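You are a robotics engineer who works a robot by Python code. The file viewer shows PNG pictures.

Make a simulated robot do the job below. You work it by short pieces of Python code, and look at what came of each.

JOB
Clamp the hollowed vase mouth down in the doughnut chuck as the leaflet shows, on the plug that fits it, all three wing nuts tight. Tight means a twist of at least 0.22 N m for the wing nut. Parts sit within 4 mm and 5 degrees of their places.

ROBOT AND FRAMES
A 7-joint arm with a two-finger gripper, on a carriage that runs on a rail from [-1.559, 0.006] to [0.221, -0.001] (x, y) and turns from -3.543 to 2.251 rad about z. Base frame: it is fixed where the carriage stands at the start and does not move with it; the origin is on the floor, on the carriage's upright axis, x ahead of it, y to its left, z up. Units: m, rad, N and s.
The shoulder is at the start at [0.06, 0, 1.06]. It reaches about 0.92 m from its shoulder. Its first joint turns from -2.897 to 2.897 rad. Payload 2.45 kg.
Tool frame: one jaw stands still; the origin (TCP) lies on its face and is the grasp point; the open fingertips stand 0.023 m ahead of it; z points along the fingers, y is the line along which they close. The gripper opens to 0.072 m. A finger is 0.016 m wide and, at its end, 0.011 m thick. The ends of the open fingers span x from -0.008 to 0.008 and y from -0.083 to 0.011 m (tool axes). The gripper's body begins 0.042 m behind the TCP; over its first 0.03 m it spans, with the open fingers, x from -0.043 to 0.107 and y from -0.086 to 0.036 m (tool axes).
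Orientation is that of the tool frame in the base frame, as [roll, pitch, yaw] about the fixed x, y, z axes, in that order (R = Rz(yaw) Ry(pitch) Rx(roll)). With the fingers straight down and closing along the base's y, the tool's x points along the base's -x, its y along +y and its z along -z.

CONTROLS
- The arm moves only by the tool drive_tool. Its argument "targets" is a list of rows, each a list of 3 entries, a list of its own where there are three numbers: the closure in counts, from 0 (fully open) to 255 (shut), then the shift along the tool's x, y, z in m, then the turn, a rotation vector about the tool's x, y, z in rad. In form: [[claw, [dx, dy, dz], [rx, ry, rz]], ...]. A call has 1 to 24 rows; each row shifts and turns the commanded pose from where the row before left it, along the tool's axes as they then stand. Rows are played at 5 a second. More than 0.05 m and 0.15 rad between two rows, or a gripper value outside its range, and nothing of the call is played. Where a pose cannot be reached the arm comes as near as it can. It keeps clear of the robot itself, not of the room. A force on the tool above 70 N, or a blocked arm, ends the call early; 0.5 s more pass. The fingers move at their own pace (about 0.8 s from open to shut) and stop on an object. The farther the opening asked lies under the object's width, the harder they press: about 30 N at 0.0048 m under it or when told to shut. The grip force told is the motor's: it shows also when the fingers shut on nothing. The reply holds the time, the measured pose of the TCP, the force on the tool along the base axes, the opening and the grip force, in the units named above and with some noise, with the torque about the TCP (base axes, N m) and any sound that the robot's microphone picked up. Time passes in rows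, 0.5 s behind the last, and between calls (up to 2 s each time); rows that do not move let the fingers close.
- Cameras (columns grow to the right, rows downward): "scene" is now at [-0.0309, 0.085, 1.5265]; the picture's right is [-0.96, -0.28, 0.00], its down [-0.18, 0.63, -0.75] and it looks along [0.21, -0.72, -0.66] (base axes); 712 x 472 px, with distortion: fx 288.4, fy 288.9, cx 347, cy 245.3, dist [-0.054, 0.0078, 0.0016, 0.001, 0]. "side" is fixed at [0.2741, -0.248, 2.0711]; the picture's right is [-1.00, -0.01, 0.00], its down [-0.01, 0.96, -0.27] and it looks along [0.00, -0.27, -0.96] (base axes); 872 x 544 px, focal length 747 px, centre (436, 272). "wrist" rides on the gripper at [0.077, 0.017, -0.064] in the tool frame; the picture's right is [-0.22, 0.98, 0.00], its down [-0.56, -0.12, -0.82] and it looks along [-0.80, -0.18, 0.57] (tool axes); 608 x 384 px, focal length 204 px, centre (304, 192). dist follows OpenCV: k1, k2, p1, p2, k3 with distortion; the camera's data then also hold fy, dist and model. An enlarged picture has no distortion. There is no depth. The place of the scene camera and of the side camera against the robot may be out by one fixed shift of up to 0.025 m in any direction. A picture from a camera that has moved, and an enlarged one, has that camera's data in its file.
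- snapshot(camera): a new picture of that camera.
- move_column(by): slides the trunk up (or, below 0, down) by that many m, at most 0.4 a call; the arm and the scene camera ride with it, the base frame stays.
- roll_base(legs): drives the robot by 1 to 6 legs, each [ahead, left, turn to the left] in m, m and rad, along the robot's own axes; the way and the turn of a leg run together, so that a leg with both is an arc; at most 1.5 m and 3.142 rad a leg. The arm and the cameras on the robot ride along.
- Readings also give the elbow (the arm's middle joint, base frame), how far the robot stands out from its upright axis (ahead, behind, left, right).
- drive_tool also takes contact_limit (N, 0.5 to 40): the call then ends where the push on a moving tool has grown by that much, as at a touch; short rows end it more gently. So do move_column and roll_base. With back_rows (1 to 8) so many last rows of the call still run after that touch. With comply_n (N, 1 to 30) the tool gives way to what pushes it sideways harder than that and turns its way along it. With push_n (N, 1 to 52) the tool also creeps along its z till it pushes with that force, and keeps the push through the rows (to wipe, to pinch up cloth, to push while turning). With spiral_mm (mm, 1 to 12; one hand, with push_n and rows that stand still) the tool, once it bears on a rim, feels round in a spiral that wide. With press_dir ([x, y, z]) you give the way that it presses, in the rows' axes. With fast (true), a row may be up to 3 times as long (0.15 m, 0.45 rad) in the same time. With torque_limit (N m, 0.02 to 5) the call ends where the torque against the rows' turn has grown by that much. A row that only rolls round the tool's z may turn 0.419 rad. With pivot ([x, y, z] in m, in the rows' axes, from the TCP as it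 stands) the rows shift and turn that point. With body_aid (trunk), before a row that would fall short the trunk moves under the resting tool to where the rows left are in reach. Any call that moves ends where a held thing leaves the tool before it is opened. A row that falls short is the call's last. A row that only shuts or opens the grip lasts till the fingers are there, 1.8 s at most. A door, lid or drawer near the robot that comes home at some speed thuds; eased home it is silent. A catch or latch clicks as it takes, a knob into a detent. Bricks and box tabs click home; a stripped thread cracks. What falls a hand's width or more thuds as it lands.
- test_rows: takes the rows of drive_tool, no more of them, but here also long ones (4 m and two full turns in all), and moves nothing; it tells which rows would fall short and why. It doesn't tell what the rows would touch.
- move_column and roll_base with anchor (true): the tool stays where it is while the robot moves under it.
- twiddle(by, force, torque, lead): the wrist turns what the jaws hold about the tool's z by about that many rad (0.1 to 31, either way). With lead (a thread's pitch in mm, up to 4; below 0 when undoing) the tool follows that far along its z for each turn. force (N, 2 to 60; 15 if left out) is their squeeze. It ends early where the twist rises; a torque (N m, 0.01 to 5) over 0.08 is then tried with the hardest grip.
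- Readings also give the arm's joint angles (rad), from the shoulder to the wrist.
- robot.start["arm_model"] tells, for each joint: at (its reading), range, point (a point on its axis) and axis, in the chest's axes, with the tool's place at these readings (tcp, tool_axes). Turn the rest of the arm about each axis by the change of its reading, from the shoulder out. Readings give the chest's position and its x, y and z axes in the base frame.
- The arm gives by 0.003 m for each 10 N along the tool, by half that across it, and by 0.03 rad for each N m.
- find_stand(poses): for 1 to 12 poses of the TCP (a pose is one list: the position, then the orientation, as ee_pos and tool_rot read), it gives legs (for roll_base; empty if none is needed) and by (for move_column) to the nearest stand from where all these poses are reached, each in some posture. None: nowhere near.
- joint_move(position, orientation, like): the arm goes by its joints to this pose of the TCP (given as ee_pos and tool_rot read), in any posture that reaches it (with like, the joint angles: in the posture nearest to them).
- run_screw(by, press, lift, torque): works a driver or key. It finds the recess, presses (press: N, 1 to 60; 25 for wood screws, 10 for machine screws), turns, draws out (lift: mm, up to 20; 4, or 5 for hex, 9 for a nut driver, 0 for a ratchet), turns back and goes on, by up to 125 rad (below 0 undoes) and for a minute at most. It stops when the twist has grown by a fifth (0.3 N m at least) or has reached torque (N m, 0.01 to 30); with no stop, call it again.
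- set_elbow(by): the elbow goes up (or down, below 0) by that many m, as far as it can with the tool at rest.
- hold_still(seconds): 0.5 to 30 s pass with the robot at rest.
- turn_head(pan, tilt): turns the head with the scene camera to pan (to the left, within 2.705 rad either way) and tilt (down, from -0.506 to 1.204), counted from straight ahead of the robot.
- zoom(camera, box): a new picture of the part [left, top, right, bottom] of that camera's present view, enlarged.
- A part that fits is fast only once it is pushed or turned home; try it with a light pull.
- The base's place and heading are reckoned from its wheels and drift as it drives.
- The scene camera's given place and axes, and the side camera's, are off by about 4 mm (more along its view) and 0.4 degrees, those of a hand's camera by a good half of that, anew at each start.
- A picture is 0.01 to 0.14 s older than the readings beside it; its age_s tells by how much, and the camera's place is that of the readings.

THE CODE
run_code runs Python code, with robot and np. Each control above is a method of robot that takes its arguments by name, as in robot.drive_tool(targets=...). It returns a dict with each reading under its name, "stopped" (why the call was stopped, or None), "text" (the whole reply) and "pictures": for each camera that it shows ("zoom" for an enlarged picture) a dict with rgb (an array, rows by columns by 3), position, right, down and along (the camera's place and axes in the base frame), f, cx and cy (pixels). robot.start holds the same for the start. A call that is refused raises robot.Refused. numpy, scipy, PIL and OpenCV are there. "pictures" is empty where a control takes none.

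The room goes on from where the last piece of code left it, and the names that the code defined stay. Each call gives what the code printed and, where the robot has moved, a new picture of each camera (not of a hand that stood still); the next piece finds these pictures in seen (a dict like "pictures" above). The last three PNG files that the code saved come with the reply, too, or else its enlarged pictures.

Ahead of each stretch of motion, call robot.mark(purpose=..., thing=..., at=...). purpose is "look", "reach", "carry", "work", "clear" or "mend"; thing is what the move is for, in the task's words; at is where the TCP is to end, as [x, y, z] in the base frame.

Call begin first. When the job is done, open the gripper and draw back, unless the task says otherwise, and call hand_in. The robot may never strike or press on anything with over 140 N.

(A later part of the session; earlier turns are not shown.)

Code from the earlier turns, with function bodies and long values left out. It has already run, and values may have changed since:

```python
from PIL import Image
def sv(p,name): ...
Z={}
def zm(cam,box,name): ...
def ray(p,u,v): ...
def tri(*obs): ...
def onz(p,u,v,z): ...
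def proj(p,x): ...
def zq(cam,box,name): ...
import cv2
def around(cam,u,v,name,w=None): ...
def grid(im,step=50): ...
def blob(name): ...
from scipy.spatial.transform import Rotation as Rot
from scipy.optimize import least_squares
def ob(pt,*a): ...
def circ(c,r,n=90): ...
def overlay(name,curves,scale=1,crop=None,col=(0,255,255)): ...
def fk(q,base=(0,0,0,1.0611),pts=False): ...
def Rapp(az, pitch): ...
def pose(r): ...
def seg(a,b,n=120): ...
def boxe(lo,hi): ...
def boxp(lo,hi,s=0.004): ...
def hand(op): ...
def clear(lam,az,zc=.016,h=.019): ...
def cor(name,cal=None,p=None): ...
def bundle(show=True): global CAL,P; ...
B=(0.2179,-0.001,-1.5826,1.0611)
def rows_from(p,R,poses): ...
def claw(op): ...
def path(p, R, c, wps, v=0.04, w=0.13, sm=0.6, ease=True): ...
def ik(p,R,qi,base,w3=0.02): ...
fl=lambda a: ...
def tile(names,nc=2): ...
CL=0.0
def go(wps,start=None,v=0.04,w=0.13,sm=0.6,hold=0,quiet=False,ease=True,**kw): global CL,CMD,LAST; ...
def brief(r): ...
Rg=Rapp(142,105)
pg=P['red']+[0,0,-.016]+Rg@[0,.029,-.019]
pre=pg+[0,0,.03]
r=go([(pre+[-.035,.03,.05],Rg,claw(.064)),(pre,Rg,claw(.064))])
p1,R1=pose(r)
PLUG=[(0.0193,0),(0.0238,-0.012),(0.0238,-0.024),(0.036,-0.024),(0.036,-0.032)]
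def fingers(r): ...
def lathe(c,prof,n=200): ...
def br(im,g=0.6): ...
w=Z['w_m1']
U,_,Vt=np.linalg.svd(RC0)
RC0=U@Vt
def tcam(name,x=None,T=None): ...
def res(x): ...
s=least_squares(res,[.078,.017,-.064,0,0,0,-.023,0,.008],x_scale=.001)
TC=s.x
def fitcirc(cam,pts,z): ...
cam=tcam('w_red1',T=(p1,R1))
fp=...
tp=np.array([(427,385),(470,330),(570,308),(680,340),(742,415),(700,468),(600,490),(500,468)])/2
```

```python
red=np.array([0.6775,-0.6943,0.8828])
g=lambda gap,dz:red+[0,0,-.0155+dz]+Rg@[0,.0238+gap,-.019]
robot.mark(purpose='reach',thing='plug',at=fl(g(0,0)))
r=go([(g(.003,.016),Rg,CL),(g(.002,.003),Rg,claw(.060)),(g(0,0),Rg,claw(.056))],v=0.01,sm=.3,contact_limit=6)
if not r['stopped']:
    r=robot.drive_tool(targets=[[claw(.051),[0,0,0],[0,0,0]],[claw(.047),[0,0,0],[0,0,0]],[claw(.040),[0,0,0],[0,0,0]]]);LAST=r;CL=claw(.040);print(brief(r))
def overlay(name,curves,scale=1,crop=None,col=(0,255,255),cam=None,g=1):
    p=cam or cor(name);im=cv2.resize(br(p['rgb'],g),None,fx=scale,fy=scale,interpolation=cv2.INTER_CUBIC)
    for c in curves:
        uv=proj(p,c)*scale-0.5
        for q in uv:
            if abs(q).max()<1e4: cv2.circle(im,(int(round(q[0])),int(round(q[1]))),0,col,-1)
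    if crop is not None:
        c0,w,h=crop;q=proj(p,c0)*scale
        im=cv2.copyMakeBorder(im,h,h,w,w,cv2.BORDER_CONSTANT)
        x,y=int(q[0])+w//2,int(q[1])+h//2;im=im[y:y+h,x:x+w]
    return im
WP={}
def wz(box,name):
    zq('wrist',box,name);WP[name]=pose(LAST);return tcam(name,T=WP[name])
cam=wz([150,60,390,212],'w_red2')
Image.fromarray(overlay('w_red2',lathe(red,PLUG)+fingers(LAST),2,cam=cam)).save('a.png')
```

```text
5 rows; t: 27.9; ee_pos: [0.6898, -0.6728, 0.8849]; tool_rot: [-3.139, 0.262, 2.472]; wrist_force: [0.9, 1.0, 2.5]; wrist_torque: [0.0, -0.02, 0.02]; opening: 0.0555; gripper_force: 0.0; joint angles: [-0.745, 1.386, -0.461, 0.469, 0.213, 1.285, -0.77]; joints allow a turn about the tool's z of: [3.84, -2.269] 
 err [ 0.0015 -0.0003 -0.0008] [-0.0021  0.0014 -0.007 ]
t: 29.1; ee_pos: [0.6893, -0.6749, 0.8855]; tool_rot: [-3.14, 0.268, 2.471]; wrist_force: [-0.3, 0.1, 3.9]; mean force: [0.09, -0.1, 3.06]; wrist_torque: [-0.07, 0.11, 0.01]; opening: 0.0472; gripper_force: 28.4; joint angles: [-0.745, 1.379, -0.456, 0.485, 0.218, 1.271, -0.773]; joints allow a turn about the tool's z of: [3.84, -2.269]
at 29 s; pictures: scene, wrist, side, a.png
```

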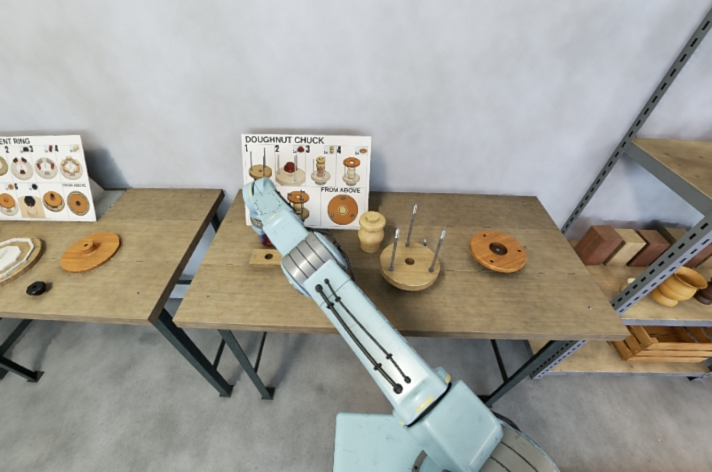

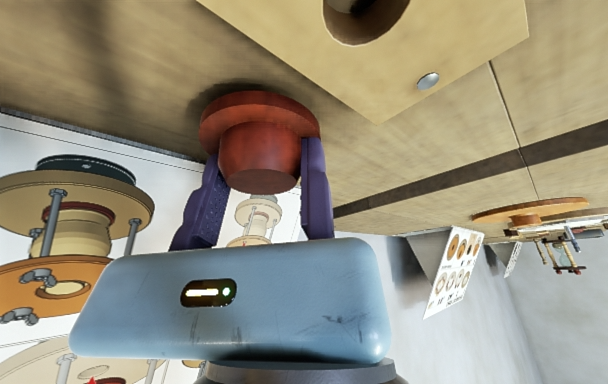

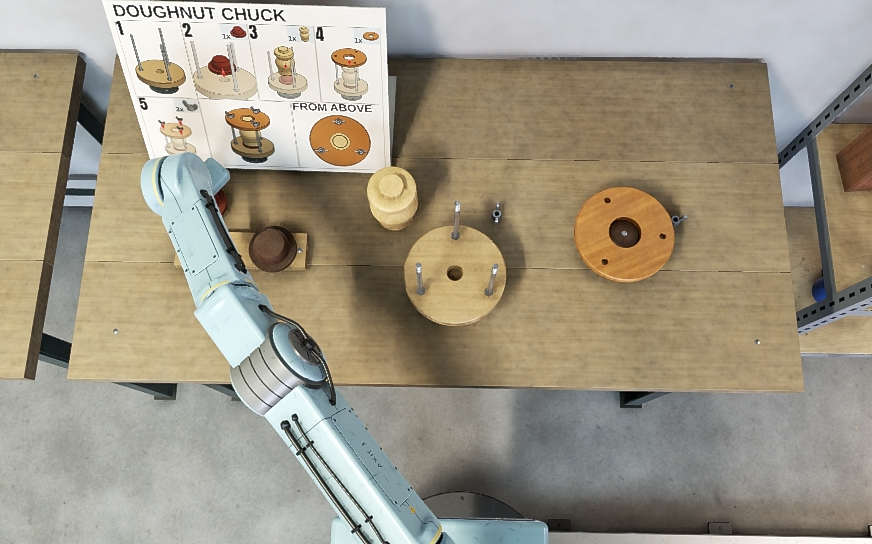

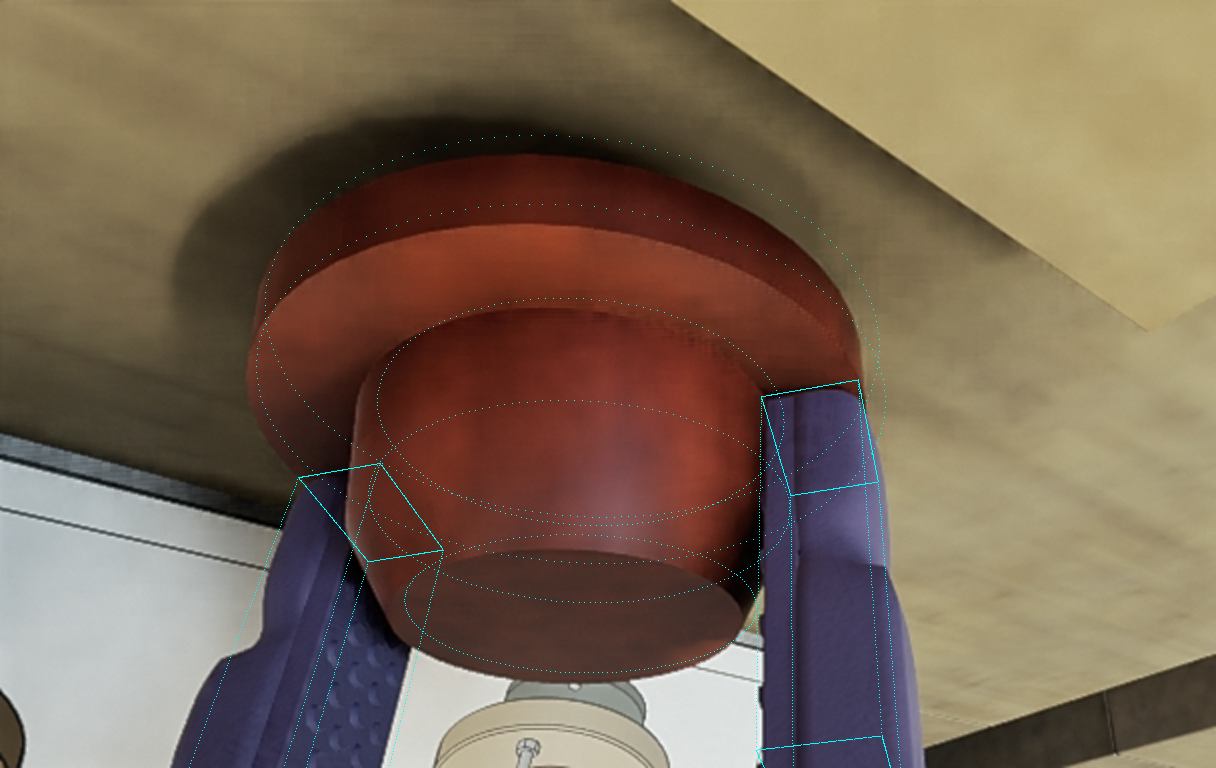

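```python
def fitlathe(cam,groups,x0,ax0,tilt_sd=0.2,free_r=False):
    # groups: (r,dz,points); returns reference point and axis
    ax0=np.array(ax0,float);e1=np.cross(ax0,[0,1,0.]);e1/=np.linalg.norm(e1);e2=np.cross(ax0,e1)
    def un(x):
        a=ax0+x[3]*e1+x[4]*e2;a/=np.linalg.norm(a);return x[:3],a
    def res(x):
        c,a=un(x);out=[]
        for r,dz,pts in groups:
            uv=proj(cam,circ3(c+a*dz,a,r,360));T=np.roll(uv,-1,0)-np.roll(uv,1,0);T/=np.linalg.norm(T,axis=1)[:,None]
            for q in pts:
                i=np.argmin(((uv-q)**2).sum(1));d=q-uv[i];out.append(d[0]*T[i,1]-d[1]*T[i,0])
        return np.array(out+list(x[3:5]/tilt_sd))
    s=least_squares(res,list(x0)+[0,0],x_scale=[.001]*3+[.02]*2);return (*un(s.x),float(np.sqrt(np.mean(s.fun**2))))
def circ3(c,a,r,n=200):
    e1=np.cross(a,[0,1,0.]);e1/=np.linalg.norm(e1);e2=np.cross(a,e1);t=np.linspace(0,2*np.pi,n,endpoint=False)[:,None]
    return c+r*(np.cos(t)*e1+np.sin(t)*e2)
p1,R1=pose(LAST)
G=[(.0357,-.024,np.array([(248,375),(275,310),(400,241),(520,224),(680,250),(800,315),(262,435),(298,478)])/2),
   (.0357,-.032,np.array([(275,252),(400,172),(525,153),(680,183),(800,255),(850,320)])/2),
   (.0193,0,np.array([(386,612),(450,563),(560,549),(680,570),(740,620),(690,665),(570,683),(450,665)])/2)]
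c,a,e=fitlathe(cam,G,red,[0,0,1]);print(c,a,e,'tool',R1.T@(c-p1),R1.T@a)
```

```text
[ 0.6766 -0.6968  0.8836] [-0.0088  0.0001  1.    ] 0.8923525644300585 tool [-0.003  -0.0251  0.0028] [-0.2581 -0.007  -0.9661]
at 29 s; pictures: none, as the robot has not moved
```

```python
plug_t=np.array([-0.001,-0.0238,0.001]);plug_a=np.array([-0.258,0,-0.966])
Rp=Rapp(131,105)
def pplug(h,c=None): return (P['hole'] if c is None else c)+[0,0,.032+h]-Rp@plug_t
robot.mark(purpose='carry',thing='plug',at=fl(pplug(0)))
p1,R1=pose(LAST)
wps=[(p1+[-.003,.004,.05],Rg,CL),(p1+[-.08,.06,.15],Rg,CL),(pplug(.195)+[.11,0,0],Rp,CL),(pplug(.195),Rp,CL),(pplug(.165),Rp,CL)]
t=robot.test_rows(targets=rows_from(p1,R1,wps));print(t['text'])
r=go(wps,hold=2)
p1,R1=pose(LAST)
cam=wz([150,60,390,212],'w_red3');cam=wz([0,0,608,384],'w_full3')
rodl=lambda:[seg(P[k],P[k]-[0,0,.148],300) for k in('rodF','rodL','rodR')]
def lathe3(c,a,prof): return [circ3(c+a*dz,a,r) for r,dz in prof]
cur=lathe3(p1+R1@plug_t,R1@plug_a,PLUG)+rodl()+[circ(P['hole'],.0125)]
Image.fromarray(overlay('w_full3',cur,2,cam=cam)).save('a.png')
around('scene',412,235,'c_ins1',w=170);Image.fromarray(overlay('c_ins1',cur,2)).save('b.png')
```

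```text
every row is in reach
18 rows; t: 30.5; ee_pos: [0.6309, -0.6283, 1.0078]; tool_rot: [3.139, 0.264, 2.478]; wrist_force: [-0.1, -0.1, 0.3]; wrist_torque: [0.04, 0.0, -0.01]; opening: 0.0398; gripper_force: 0.2; joint angles: [-0.836, 0.955, -0.475, 1.073, 0.262, 1.148, -0.92]; joints allow a turn about the tool's z of: [4.538, -2.618]; stopped in row 5: the held thing left the tool; the commanded pose is now the measured one 
 err [ 0.3661 -0.083  -0.0978] [ 0.0003 -0.0033  0.1923]
at 31 s; pictures: scene, wrist, side, a.png, b.png
```

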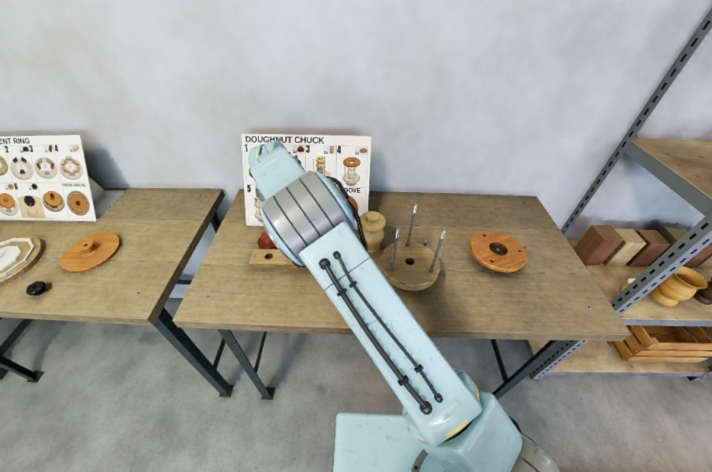

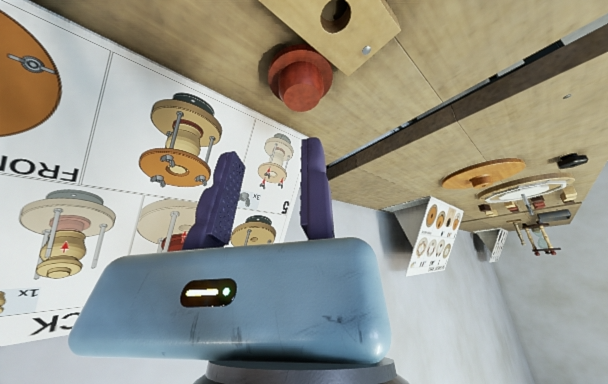

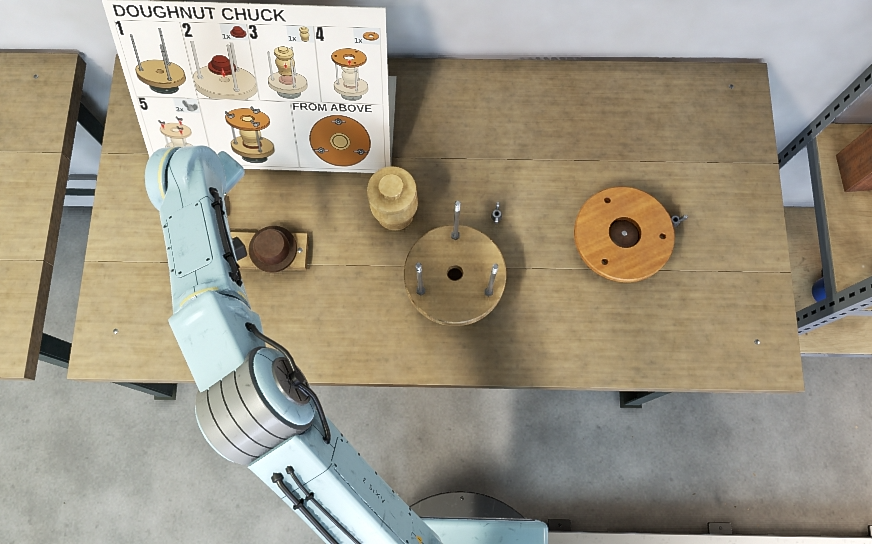

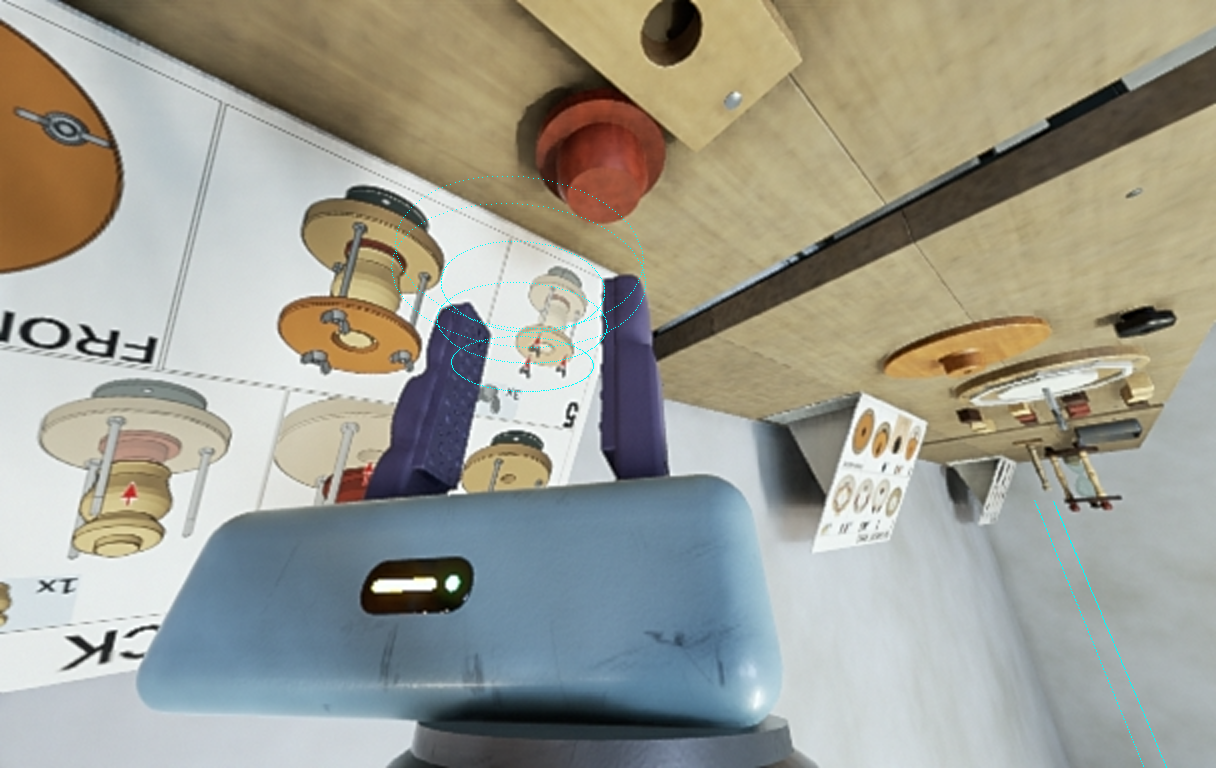

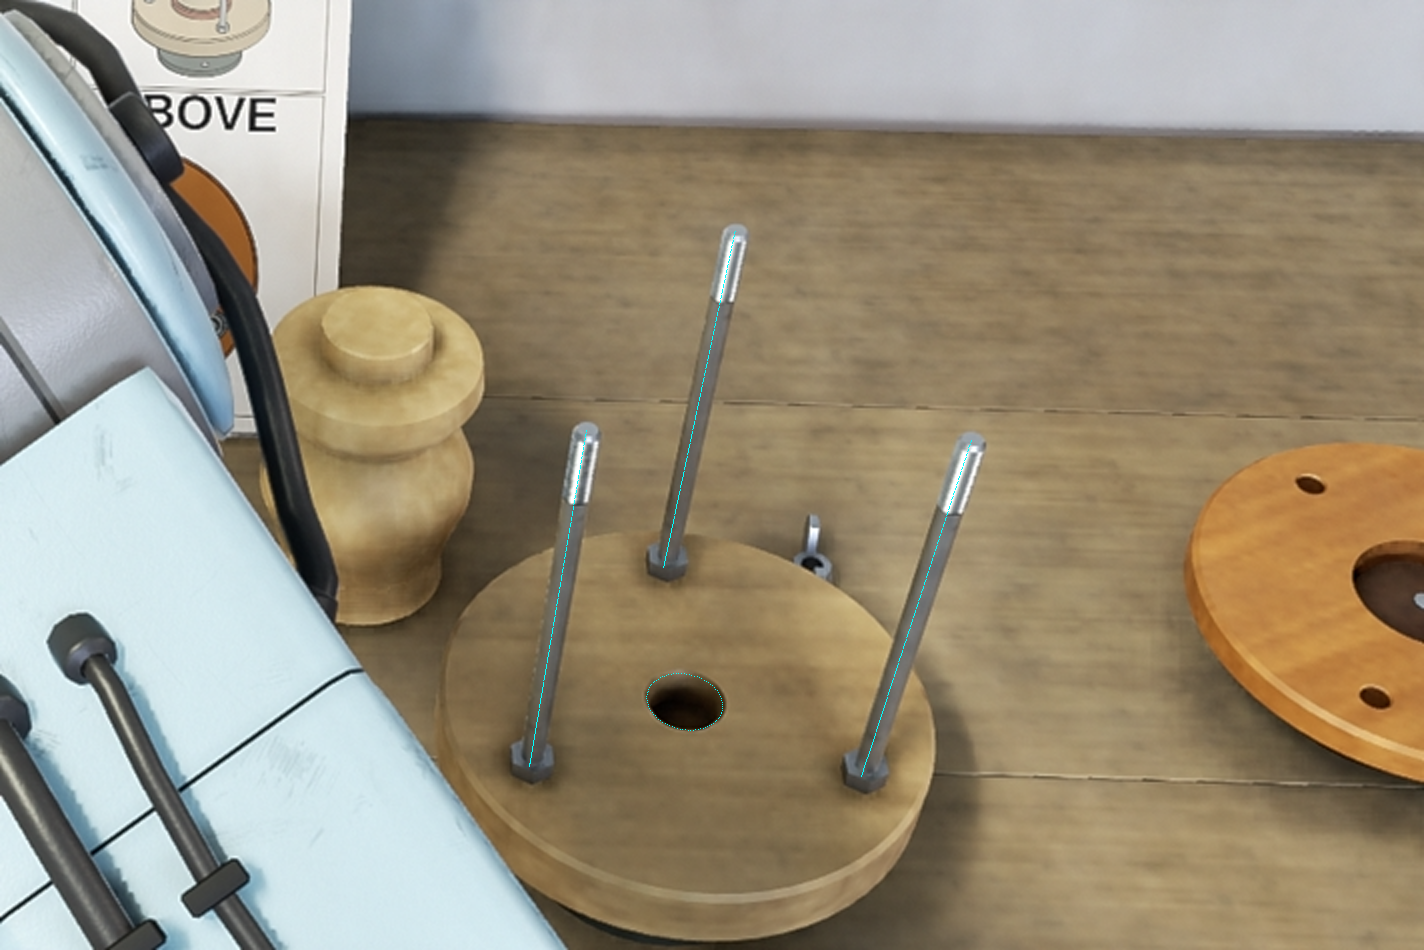

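```python
CL=claw(.04)
cam=wz([245,35,365,115],'w_red4');Image.fromarray(overlay('w_red4',[],2,cam=cam,g=.7)).save('a.png')
zq('scene',[235,220,300,270],'c_red4');Image.fromarray(overlay('c_red4',lathe(P['red'],PLUG),2)).save('b.png')
Image.fromarray(overlay('w_red2',[],4,cam=tcam('w_red2'),g=.55)[250:1450,450:1850]).save('c.png')
print(LAST['text'])
```

```text
t: 30.5
ee_pos: [0.6309, -0.6283, 1.0078]
tool_rot: [3.139, 0.264, 2.478]
wrist_force: [-0.1, -0.1, 0.3]
wrist_torque: [0.04, 0.0, -0.01]
opening: 0.0398
gripper_force: 0.2
joint angles: [-0.836, 0.955, -0.475, 1.073, 0.262, 1.148, -0.92]
elbow: [0.4629, -0.3122, 1.2681]
joints allow a turn about the tool's z of: [4.538, -2.618]
trunk travel left (down, up): [-0.544, 0.046]
robot x, y, heading: [0.2168, 0.0002, -1.581]
stands out: [0.691, 0.228, 0.453, 1.988]
chest position: [0.2183, -0.0011, 1.0609]
chest axes: [[-0.0118, -0.9999, -0.0001], [0.9999, -0.0118, -0.0002], [0.0002, -0.0001, 1.0]]
head pan, tilt: [0.052, 0.799]
stopped in row 5: the held thing left the tool; the commanded pose is now the measured one
at 31 s; pictures: a.png, b.png, c.png
```

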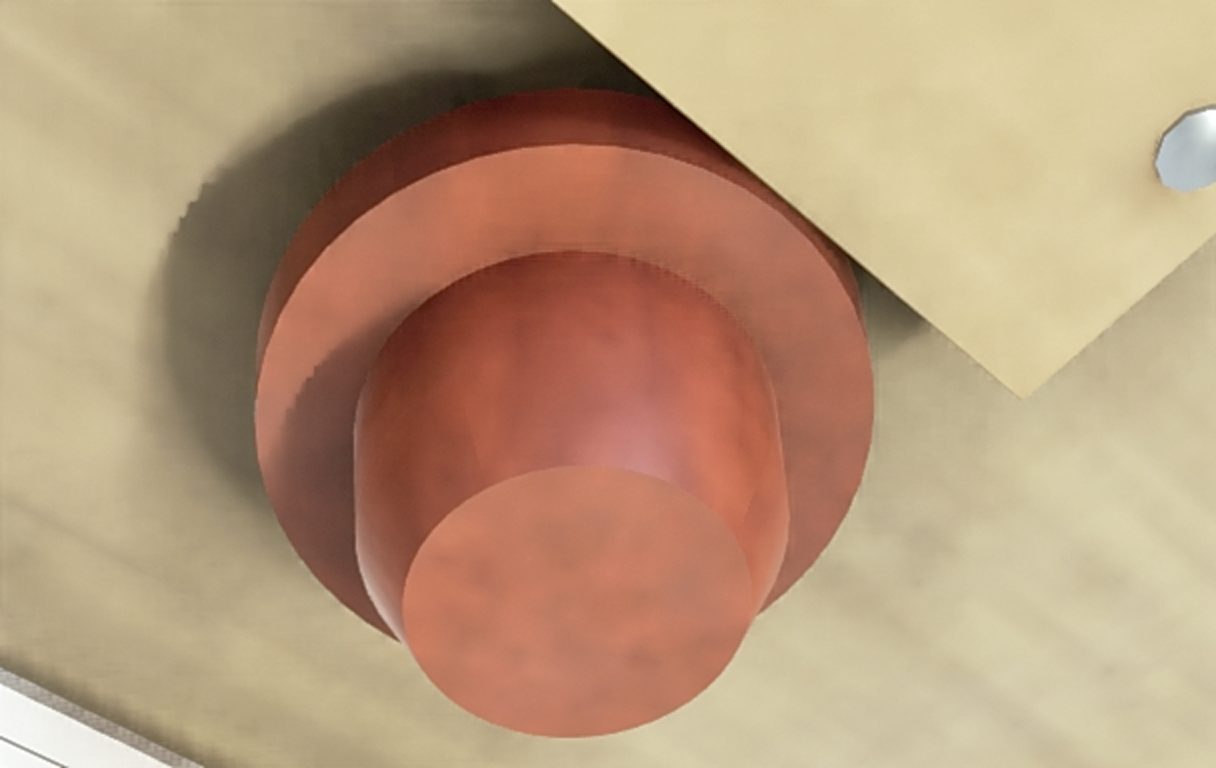

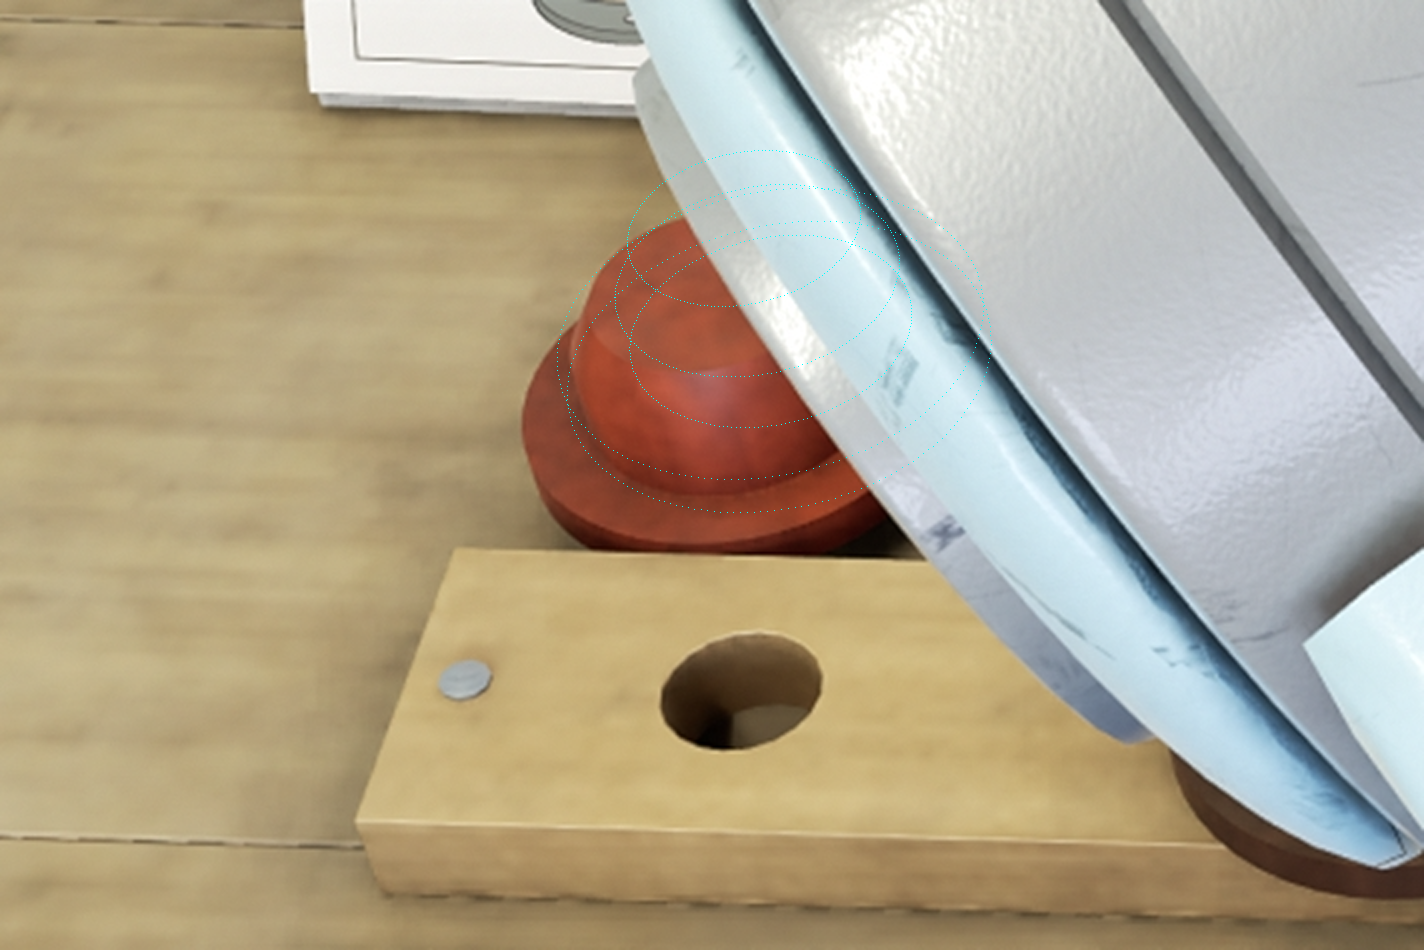

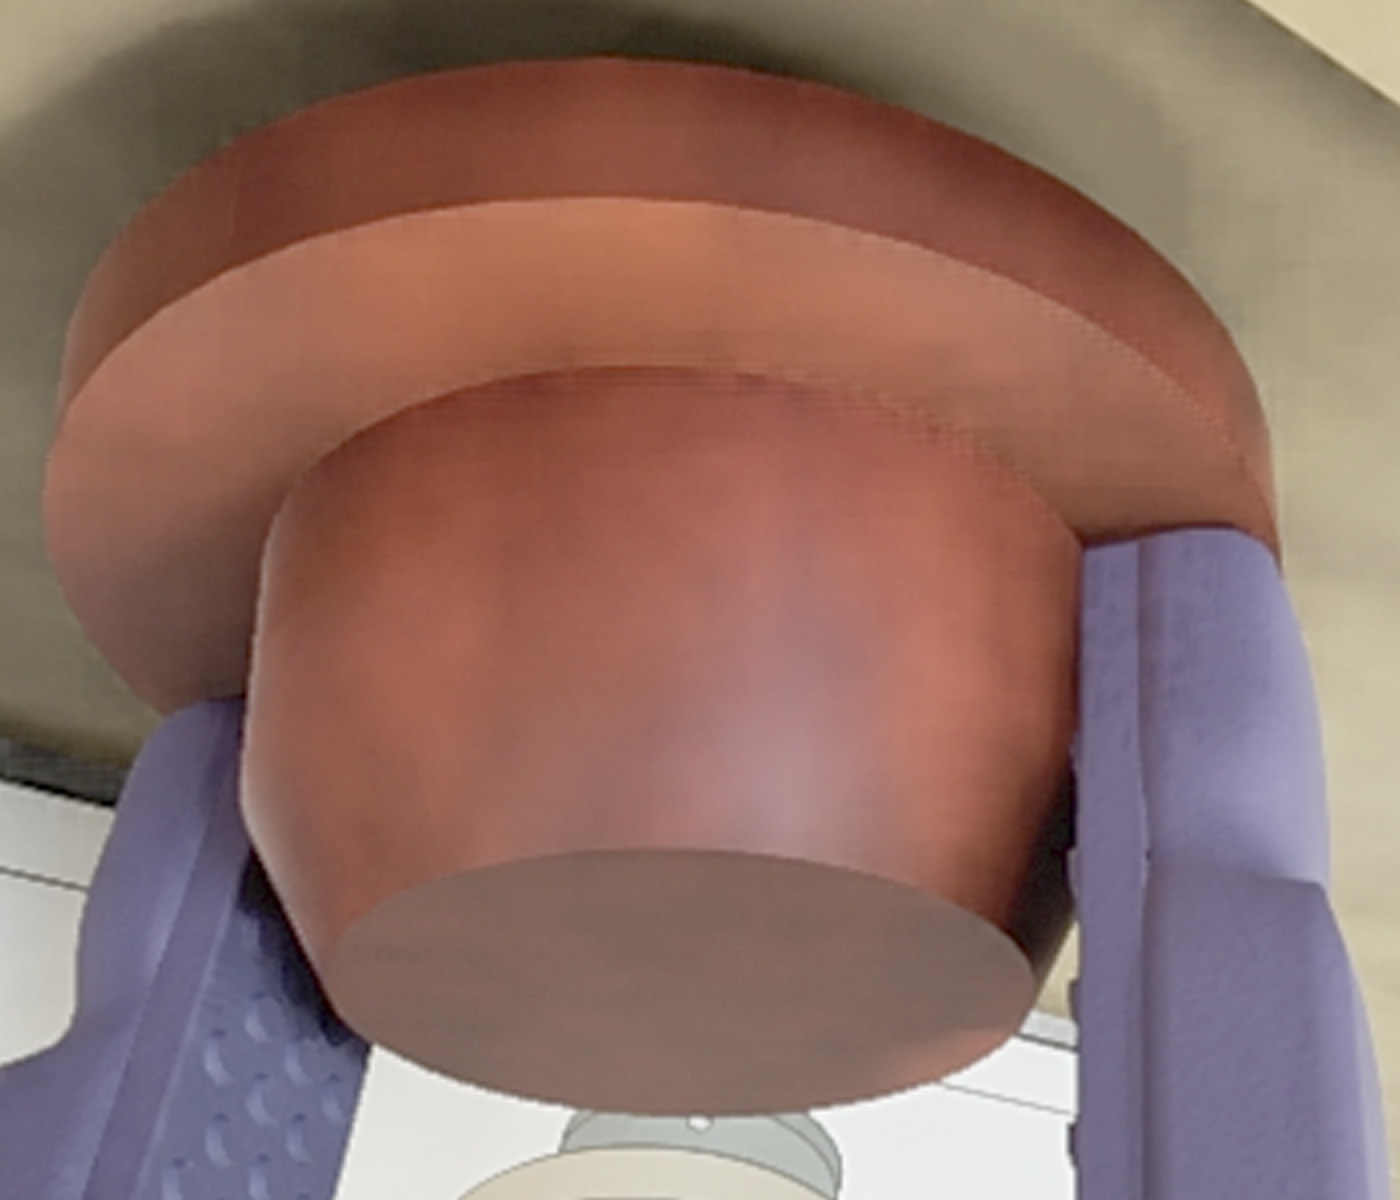

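```python
cam=tcam('w_red4',T=WP['w_red4'])
fp=np.array([(256,420),(290,300),(400,190),(570,144),(720,175),(840,280),(875,420),(840,535),(765,610),(300,560),(395,638)])/2
tp=np.array([(403,610),(450,515),(580,465),(700,505),(753,590),(710,685),(570,738),(450,700)])/2
bp=np.array([(380,355),(450,285),(570,250),(690,285),(750,345)])/2
for dz in (-.002,0,.002):
    print(fitcirc(cam,fp,.8591+dz),fitcirc(cam,bp,.8591+dz),fitcirc(cam,tp,.8831+dz))
cf=tcam('w_full3',T=WP['w_full3'])
print('rp1',onz(cf,733.5/2,100/2,.8576),P['rp1'],'rh',onz(cf,671/2,31/2,.8567),P['rh'])
cs=cor('c_red4');print('scene',fitcirc(cs,np.array([(521,430),(545,362),(570,330),(555,495),(630,533),(700,540),(790,525),(865,488)])/2,.8591))
cam1=tcam('w_red1',T=(np.array([0.6869,-0.6706,0.9161]),Rot.from_euler('xyz',[-3.139,0.259,2.48]).as_matrix()))
print('corner',tri((cam,1023/2,398/2),(cam1,1096/2,151/2)),tri((cam,1023/2,398/2),(tcam('w_red2',T=WP['w_red2']),1147/2,330/2)))
print('corner scene',onz(cs,455/2,548/2,.8567))
```

```text
(array([ 0.6813, -0.6795,  0.8571]), 0.03586, 0.0002) (array([ 0.6806, -0.6792,  0.8571]), 0.02392, 7e-05) (array([ 0.6814, -0.68  ,  0.8811]), 0.01959, 0.00015)
(array([ 0.6801, -0.6783,  0.8591]), 0.03549, 0.0002) (array([ 0.6794, -0.6779,  0.8591]), 0.02368, 7e-05) (array([ 0.6801, -0.6785,  0.8831]), 0.01936, 0.00015)
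(array([ 0.6789, -0.677 ,  0.8611]), 0.03512, 0.00019) (array([ 0.6782, -0.6766,  0.8611]), 0.02343, 7e-05) (array([ 0.6787, -0.6771,  0.8851]), 0.01913, 0.00015)
rp1 [ 0.7093 -0.6122  0.8576] [ 0.7064 -0.6153  0.8576] rh [ 0.6636 -0.6119  0.8567] [ 0.6617 -0.6149  0.8567]
scene (array([ 0.6775, -0.6805,  0.8591]), 0.03457, 0.0002)
corner (array([ 0.7151, -0.6401,  0.8615]), [0.0002, 0.0002]) (array([ 0.7175, -0.6423,  0.8585]), [0.0006, 0.0006])
corner scene [ 0.7163 -0.6454  0.8567]
at 31 s; pictures: none, as the robot has not moved
```

```python
red=np.array([0.6792,-0.6773,0.885]);Rg=Rapp(140,103)
g=lambda gap,dz:red+[0,0,-.0168+dz]+Rg@[0,.0237+gap,-.019]
robot.mark(purpose='mend',thing='plug',at=fl(g(0,0)))
p1,R1=pose(LAST)
wps=[(g(.005,.04),Rg,claw(.062)),(g(.005,.02),Rg,claw(.062)),(g(.004,0.001),Rg,claw(.062))]
print(robot.test_rows(targets=rows_from(p1,R1,wps+[(g(-.002,0),Rg,0)]))['text'])
r=go(wps,v=.025,sm=.4,hold=1)
cam=wz([170,75,350,205],'w_red5')
Image.fromarray(overlay('w_red5',lathe(red,PLUG)+fingers(LAST),2,cam=cam,g=.7)).save('a.png')
```

```text
every row is in reach
8 rows; t: 32.5; ee_pos: [0.6931, -0.6506, 0.889]; tool_rot: [3.14, 0.228, 2.446]; wrist_force: [-0.5, -0.1, -0.2]; wrist_torque: [0.0, -0.02, 0.01]; opening: 0.0621; gripper_force: 0.1; joint angles: [-0.805, 1.314, -0.468, 0.63, 0.225, 1.239, -0.744]; joints allow a turn about the tool's z of: [4.014, -2.443] 
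 err [-0.0006  0.0027  0.0013] [ 0.0005 -0.0018  0.0029]
at 32 s; pictures: scene, wrist, side, a.png
```

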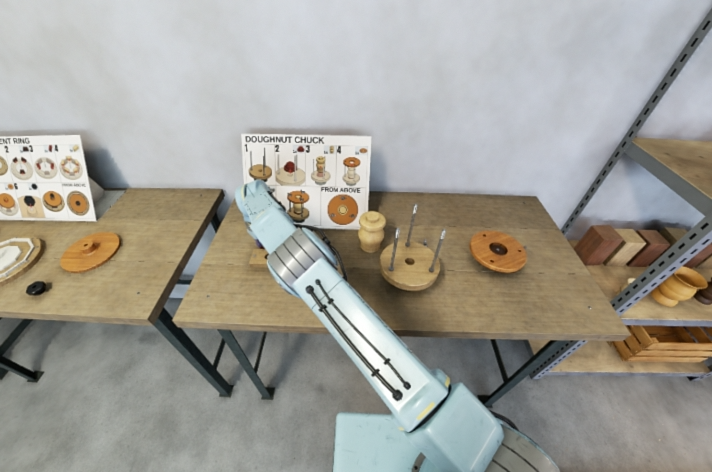

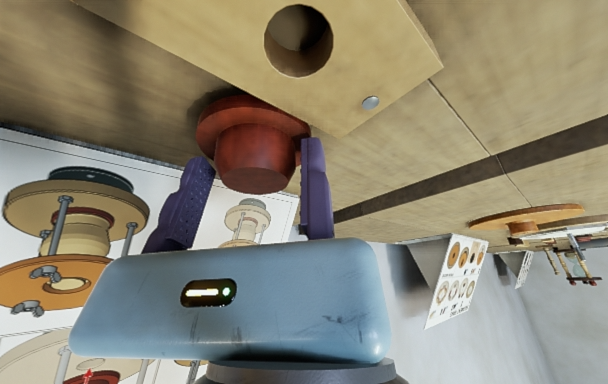

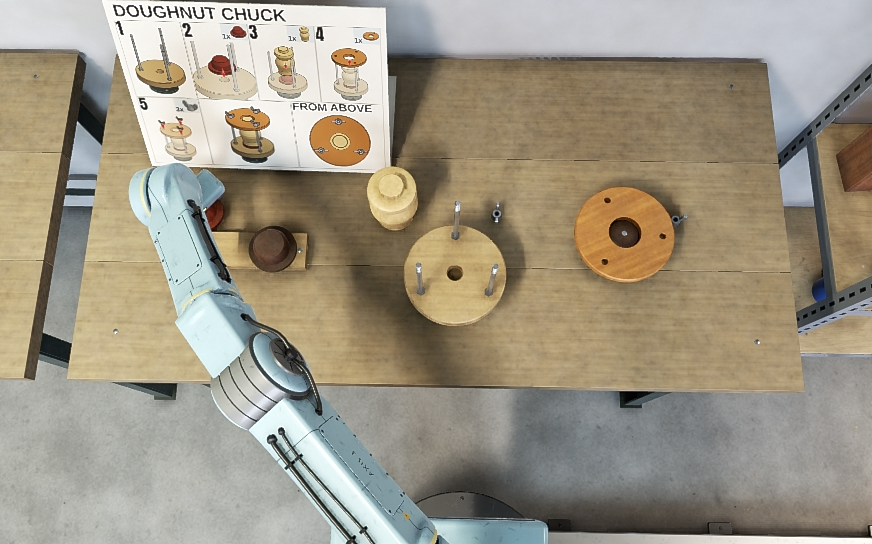

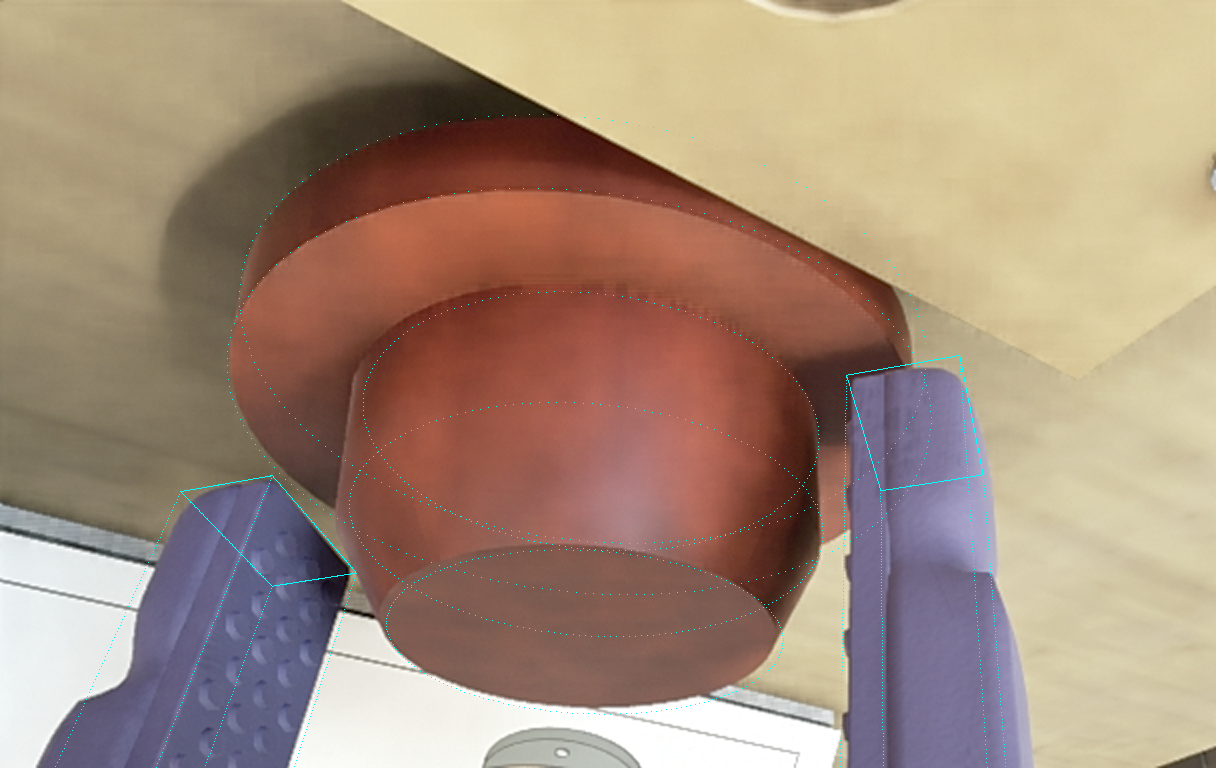

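```python
print(LAST['pictures'].keys(), [LAST['pictures'][k]['position'] for k in LAST['pictures']])
print(Z['w_red5']['position'],seen['wrist']['position'])
for i in range(3):print(robot.snapshot(camera='wrist')['pictures']['wrist']['position'])
p1,R1=pose(LAST);print(R1.T@(Z['w_red5']['position']-p1),fk(LAST['joint angles'],B)[0],p1)
G=[(.0352,-.024,np.array([(227,355),(260,283),(380,212),(520,189),(700,215),(850,290),(911,365),(255,445),(333,512),(845,528)])/2),
   (.0352,-.032,np.array([(255,240),(330,165),(430,126),(540,116),(895,290)])/2),
   (.0191,0,np.array([(380,618),(440,566),(560,543),(700,570),(779,636),(720,688),(590,706),(450,682)])/2)]
c,a,e=fitlathe(cam,G,red,[0,0,1]);print(c,a,e,'tool',R1.T@(c-p1),R1.T@a)
```

```text
dict_keys([]) []
[ 0.6335 -0.5799  0.9321] [ 0.6335 -0.5799  0.9321]
[ 0.6335 -0.5799  0.9321]
[ 0.6335 -0.5799  0.9321]
[ 0.6335 -0.5799  0.9321]
[ 0.079   0.0162 -0.0625] [ 0.6935 -0.6506  0.8882] [ 0.6931 -0.6506  0.889 ]
[ 0.6788 -0.6773  0.8845] [0.0132 0.0014 0.9999] 0.8676430016059419 tool [-0.0049 -0.0297  0.0057] [-0.235   0.0111 -0.9719]
at 32 s; pictures: none, as the robot has not moved
```

```python
p1,R1=pose(LAST)
tgt=p1-R1[:,1]*.0048+[0,0,-.0028]
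r=go([(tgt,R1,claw(.054))],v=.004,hold=1)
r=robot.drive_tool(targets=[[claw(.049),[0,0,0],[0,0,0]],[255,[0,0,0],[0,0,0]],[255,[0,0,0],[0,0,0]]]);LAST=r;CL=255;print(brief(r))
cam=wz([170,75,350,205],'w_red6')
p1,R1=pose(LAST)
r=go([(p1+[0,-.001,.010],R1,255)],v=.005,hold=2)
cam=wz([170,75,350,205],'w_red7')
Image.fromarray(tile([br(Z[k]['rgb'],.7) for k in('w_red6','w_red7')])).save('a.png')
```

```text
3 rows; t: 33.3; ee_pos: [0.6915, -0.654, 0.8847]; tool_rot: [-3.141, 0.228, 2.446]; wrist_force: [0.8, 0.5, 1.1]; wrist_torque: [-0.02, 0.0, -0.02]; opening: 0.0544; gripper_force: 0.1; joint angles: [-0.794, 1.326, -0.466, 0.609, 0.223, 1.244, -0.747]; joints allow a turn about the tool's z of: [4.014, -2.443] 
 err [ 0.0015  0.0003 -0.0015] [-0.0016  0.0014 -0.0005]
t: 34.5; ee_pos: [0.6917, -0.6554, 0.8849]; tool_rot: [-3.141, 0.226, 2.447]; wrist_force: [-0.5, -0.2, -0.3]; mean force: [-0.6, -0.43, 0.06]; wrist_torque: [0.01, -0.02, 0.02]; opening: 0.0473; gripper_force: 29.7; joint angles: [-0.794, 1.328, -0.468, 0.607, 0.222, 1.244, -0.747]; joints allow a turn about the tool's z of: [4.014, -2.443]
6 rows; t: 35.8; ee_pos: [0.6908, -0.6579, 0.8949]; tool_rot: [3.141, 0.226, 2.444]; wrist_force: [0.6, 0.2, -0.6]; mean force: [0.01, -0.46, -0.28]; wrist_torque: [-0.02, -0.01, -0.03]; opening: 0.0473; gripper_force: 29.4; joint angles: [-0.789, 1.323, -0.469, 0.585, 0.209, 1.276, -0.75]; joints allow a turn about the tool's z of: [4.014, -2.443] 
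 err [-0.0009 -0.0015  0.    ] [ 0.0009 -0.0007 -0.0027]
tile 700 400
at 36 s; pictures: scene, wrist, side, a.png
```

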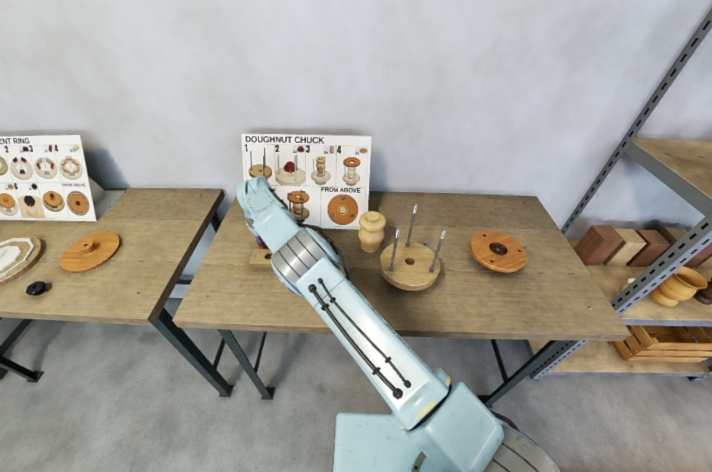

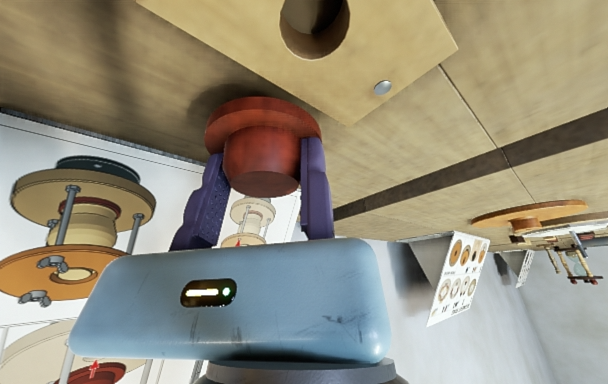

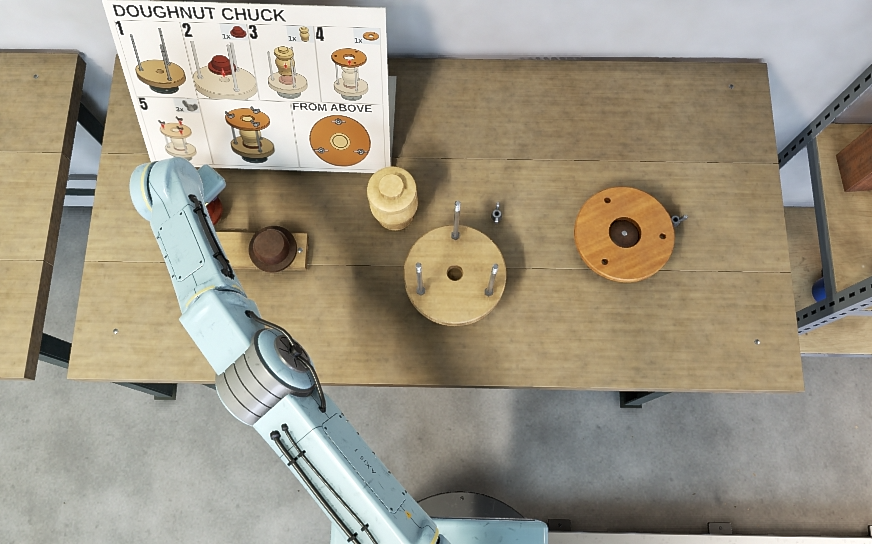

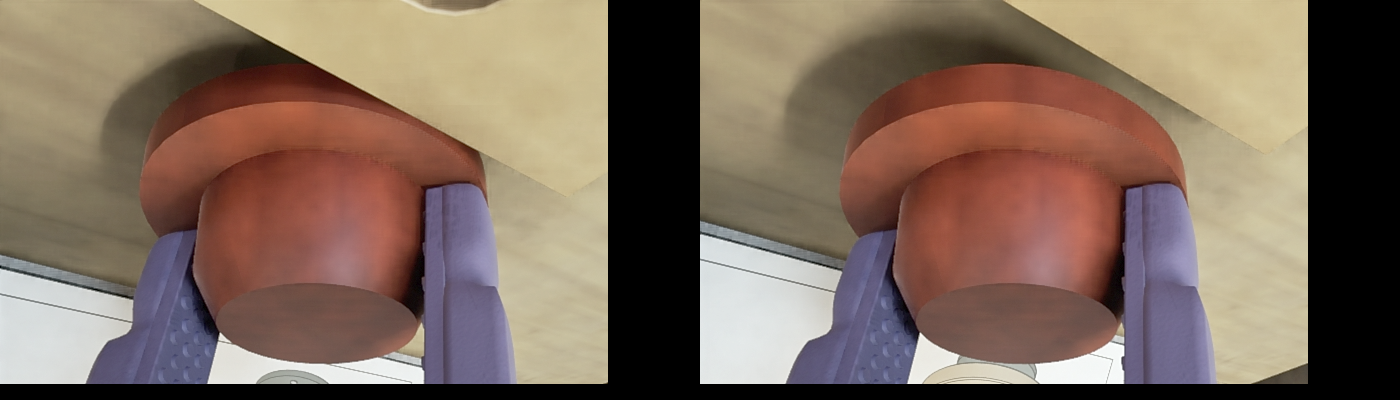

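```python
G=[(.0352,-.024,np.array([(139,187),(160,141),(230,111),(298,101),(380,113),(450,148),(484,188),(147,222)])),
   (.0352,-.032,np.array([(155,120),(200,84),(250,68),(298,63),(380,75),(440,104),(476,147)])),
   (.0191,0,np.array([(216,321),(250,292),(305,283),(375,297),(416,329),(385,355),(322,363),(250,350)]))]
c,a,e=fitlathe(tcam('w_red7'),G,[0,-.024,0],[-.225,0,-.974]);print(c,a,e)
plug_t=c.copy();plug_a=a
H=hand(0.056)
def clear2(p,R,H=None,rodsw=None):
    rw=np.array([P[k] for k in('rodF','rodL','rodR')]) if rodsw is None else rodsw;cl={}
    for k,pts in (H or hand(.056)).items():
        w=pts@R.T+p;d=np.sqrt((np.linalg.norm(w[:,None,:2]-rw[:,:2],axis=2)**2)+np.maximum(0,w[:,2:]-rw[:,2])**2).min(0)-.004
        cl[k]=np.round(d*1000,1).tolist()
    return cl
for az in (131,133,135,137,139):
    Rp=Rapp(az,103);print(az,clear2(pplug(0),Rp,H))
```

```text
[-0.0051 -0.024   0.0023] [-0.2361 -0.01   -0.9717] 1.104964717518834
131 {'fix': [72.7, 19.9, 52.7], 'mov': [35.9, 88.4, 33.3], 'box': [36.9, 8.1, 11.2], 'motor': [47.8, 14.3, 57.9], 'flange': [55.7, 10.7, 14.9], 'link': [61.4, 16.7, 9.1], 'cam': [151.4, 96.1, 53.5], 'brk': [114.2, 61.4, 39.9]}
133 {'fix': [73.4, 20.0, 51.5], 'mov': [34.5, 88.1, 34.6], 'box': [35.5, 9.0, 12.0], 'motor': [48.8, 13.8, 57.7], 'flange': [55.8, 11.8, 13.7], 'link': [61.3, 18.1, 7.7], 'cam': [150.8, 98.2, 51.5], 'brk': [113.9, 63.2, 37.9]}
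135 {'fix': [74.0, 20.2, 50.4], 'mov': [32.9, 87.7, 35.9], 'box': [33.9, 10.1, 12.5], 'motor': [49.7, 13.2, 57.5], 'flange': [55.8, 12.9, 12.6], 'link': [61.2, 19.4, 6.4], 'cam': [150.2, 100.2, 49.5], 'brk': [113.6, 65.0, 35.9]}
137 {'fix': [74.6, 20.5, 49.2], 'mov': [31.3, 87.3, 37.3], 'box': [32.3, 11.3, 13.1], 'motor': [50.7, 12.6, 57.2], 'flange': [55.8, 14.2, 11.3], 'link': [61.0, 20.7, 4.8], 'cam': [149.4, 102.2, 47.5], 'brk': [113.2, 66.8, 33.8]}
139 {'fix': [75.2, 21.0, 48.1], 'mov': [29.7, 86.9, 38.6], 'box': [30.7, 12.7, 13.5], 'motor': [51.6, 11.9, 57.0], 'flange': [55.8, 15.3, 10.1], 'link': [60.9, 22.1, 3.5], 'cam': [148.7, 104.2, 45.6], 'brk': [112.8, 68.5, 31.8]}
at 36 s; pictures: none, as the robot has not moved
```

```python
Rp=Rapp(133.5,103.3)
robot.mark(purpose='carry',thing='plug',at=fl(pplug(0)))
p1,R1=pose(LAST)
wps=[(p1+[-.003,.004,.04],Rg,CL),(p1+[-.08,.05,.14],Rg,CL),(pplug(.19)+[.12,0,0],Rp,CL),(pplug(.19),Rp,CL),(pplug(.16),Rp,CL)]
r=go(wps,v=.03,hold=2)
def look_plug(n):
    p1,R1=pose(LAST)
    cam=wz([0,0,608,384],'w_ins%d'%n)
    cur=lathe3(p1+R1@plug_t,R1@plug_a,PLUG)+rodl()+[circ(P['hole'],.0125)]
    Image.fromarray(overlay('w_ins%d'%n,cur,2,cam=cam)).save('a.png')
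    around('scene',412,235,'c_ins%d'%n,w=170);Image.fromarray(overlay('c_ins%d'%n,cur,2)).save('b.png')
PLUG=[(0.0191,0),(0.024,-0.012),(0.0352,-0.024),(0.0352,-0.032)]
look_plug(1)
```

```text
23 rows; t: 40.7; ee_pos: [0.2619, -0.5407, 1.0986]; tool_rot: [3.14, 0.23, 2.327]; wrist_force: [-0.1, -0.7, -0.4]; mean force: [0.28, -0.12, -0.78]; wrist_torque: [0.05, -0.04, 0.01]; opening: 0.0473; gripper_force: 29.6; joint angles: [-0.529, 0.372, -0.62, 1.874, 0.243, 1.005, -1.393]; joints allow a turn about the tool's z of: [6.109, -2.618] 
 err [ 0.0007  0.0006 -0.0024] [ 0.0026  0.0003 -0.0026]
at 41 s; pictures: scene, wrist, side, a.png, b.png
```

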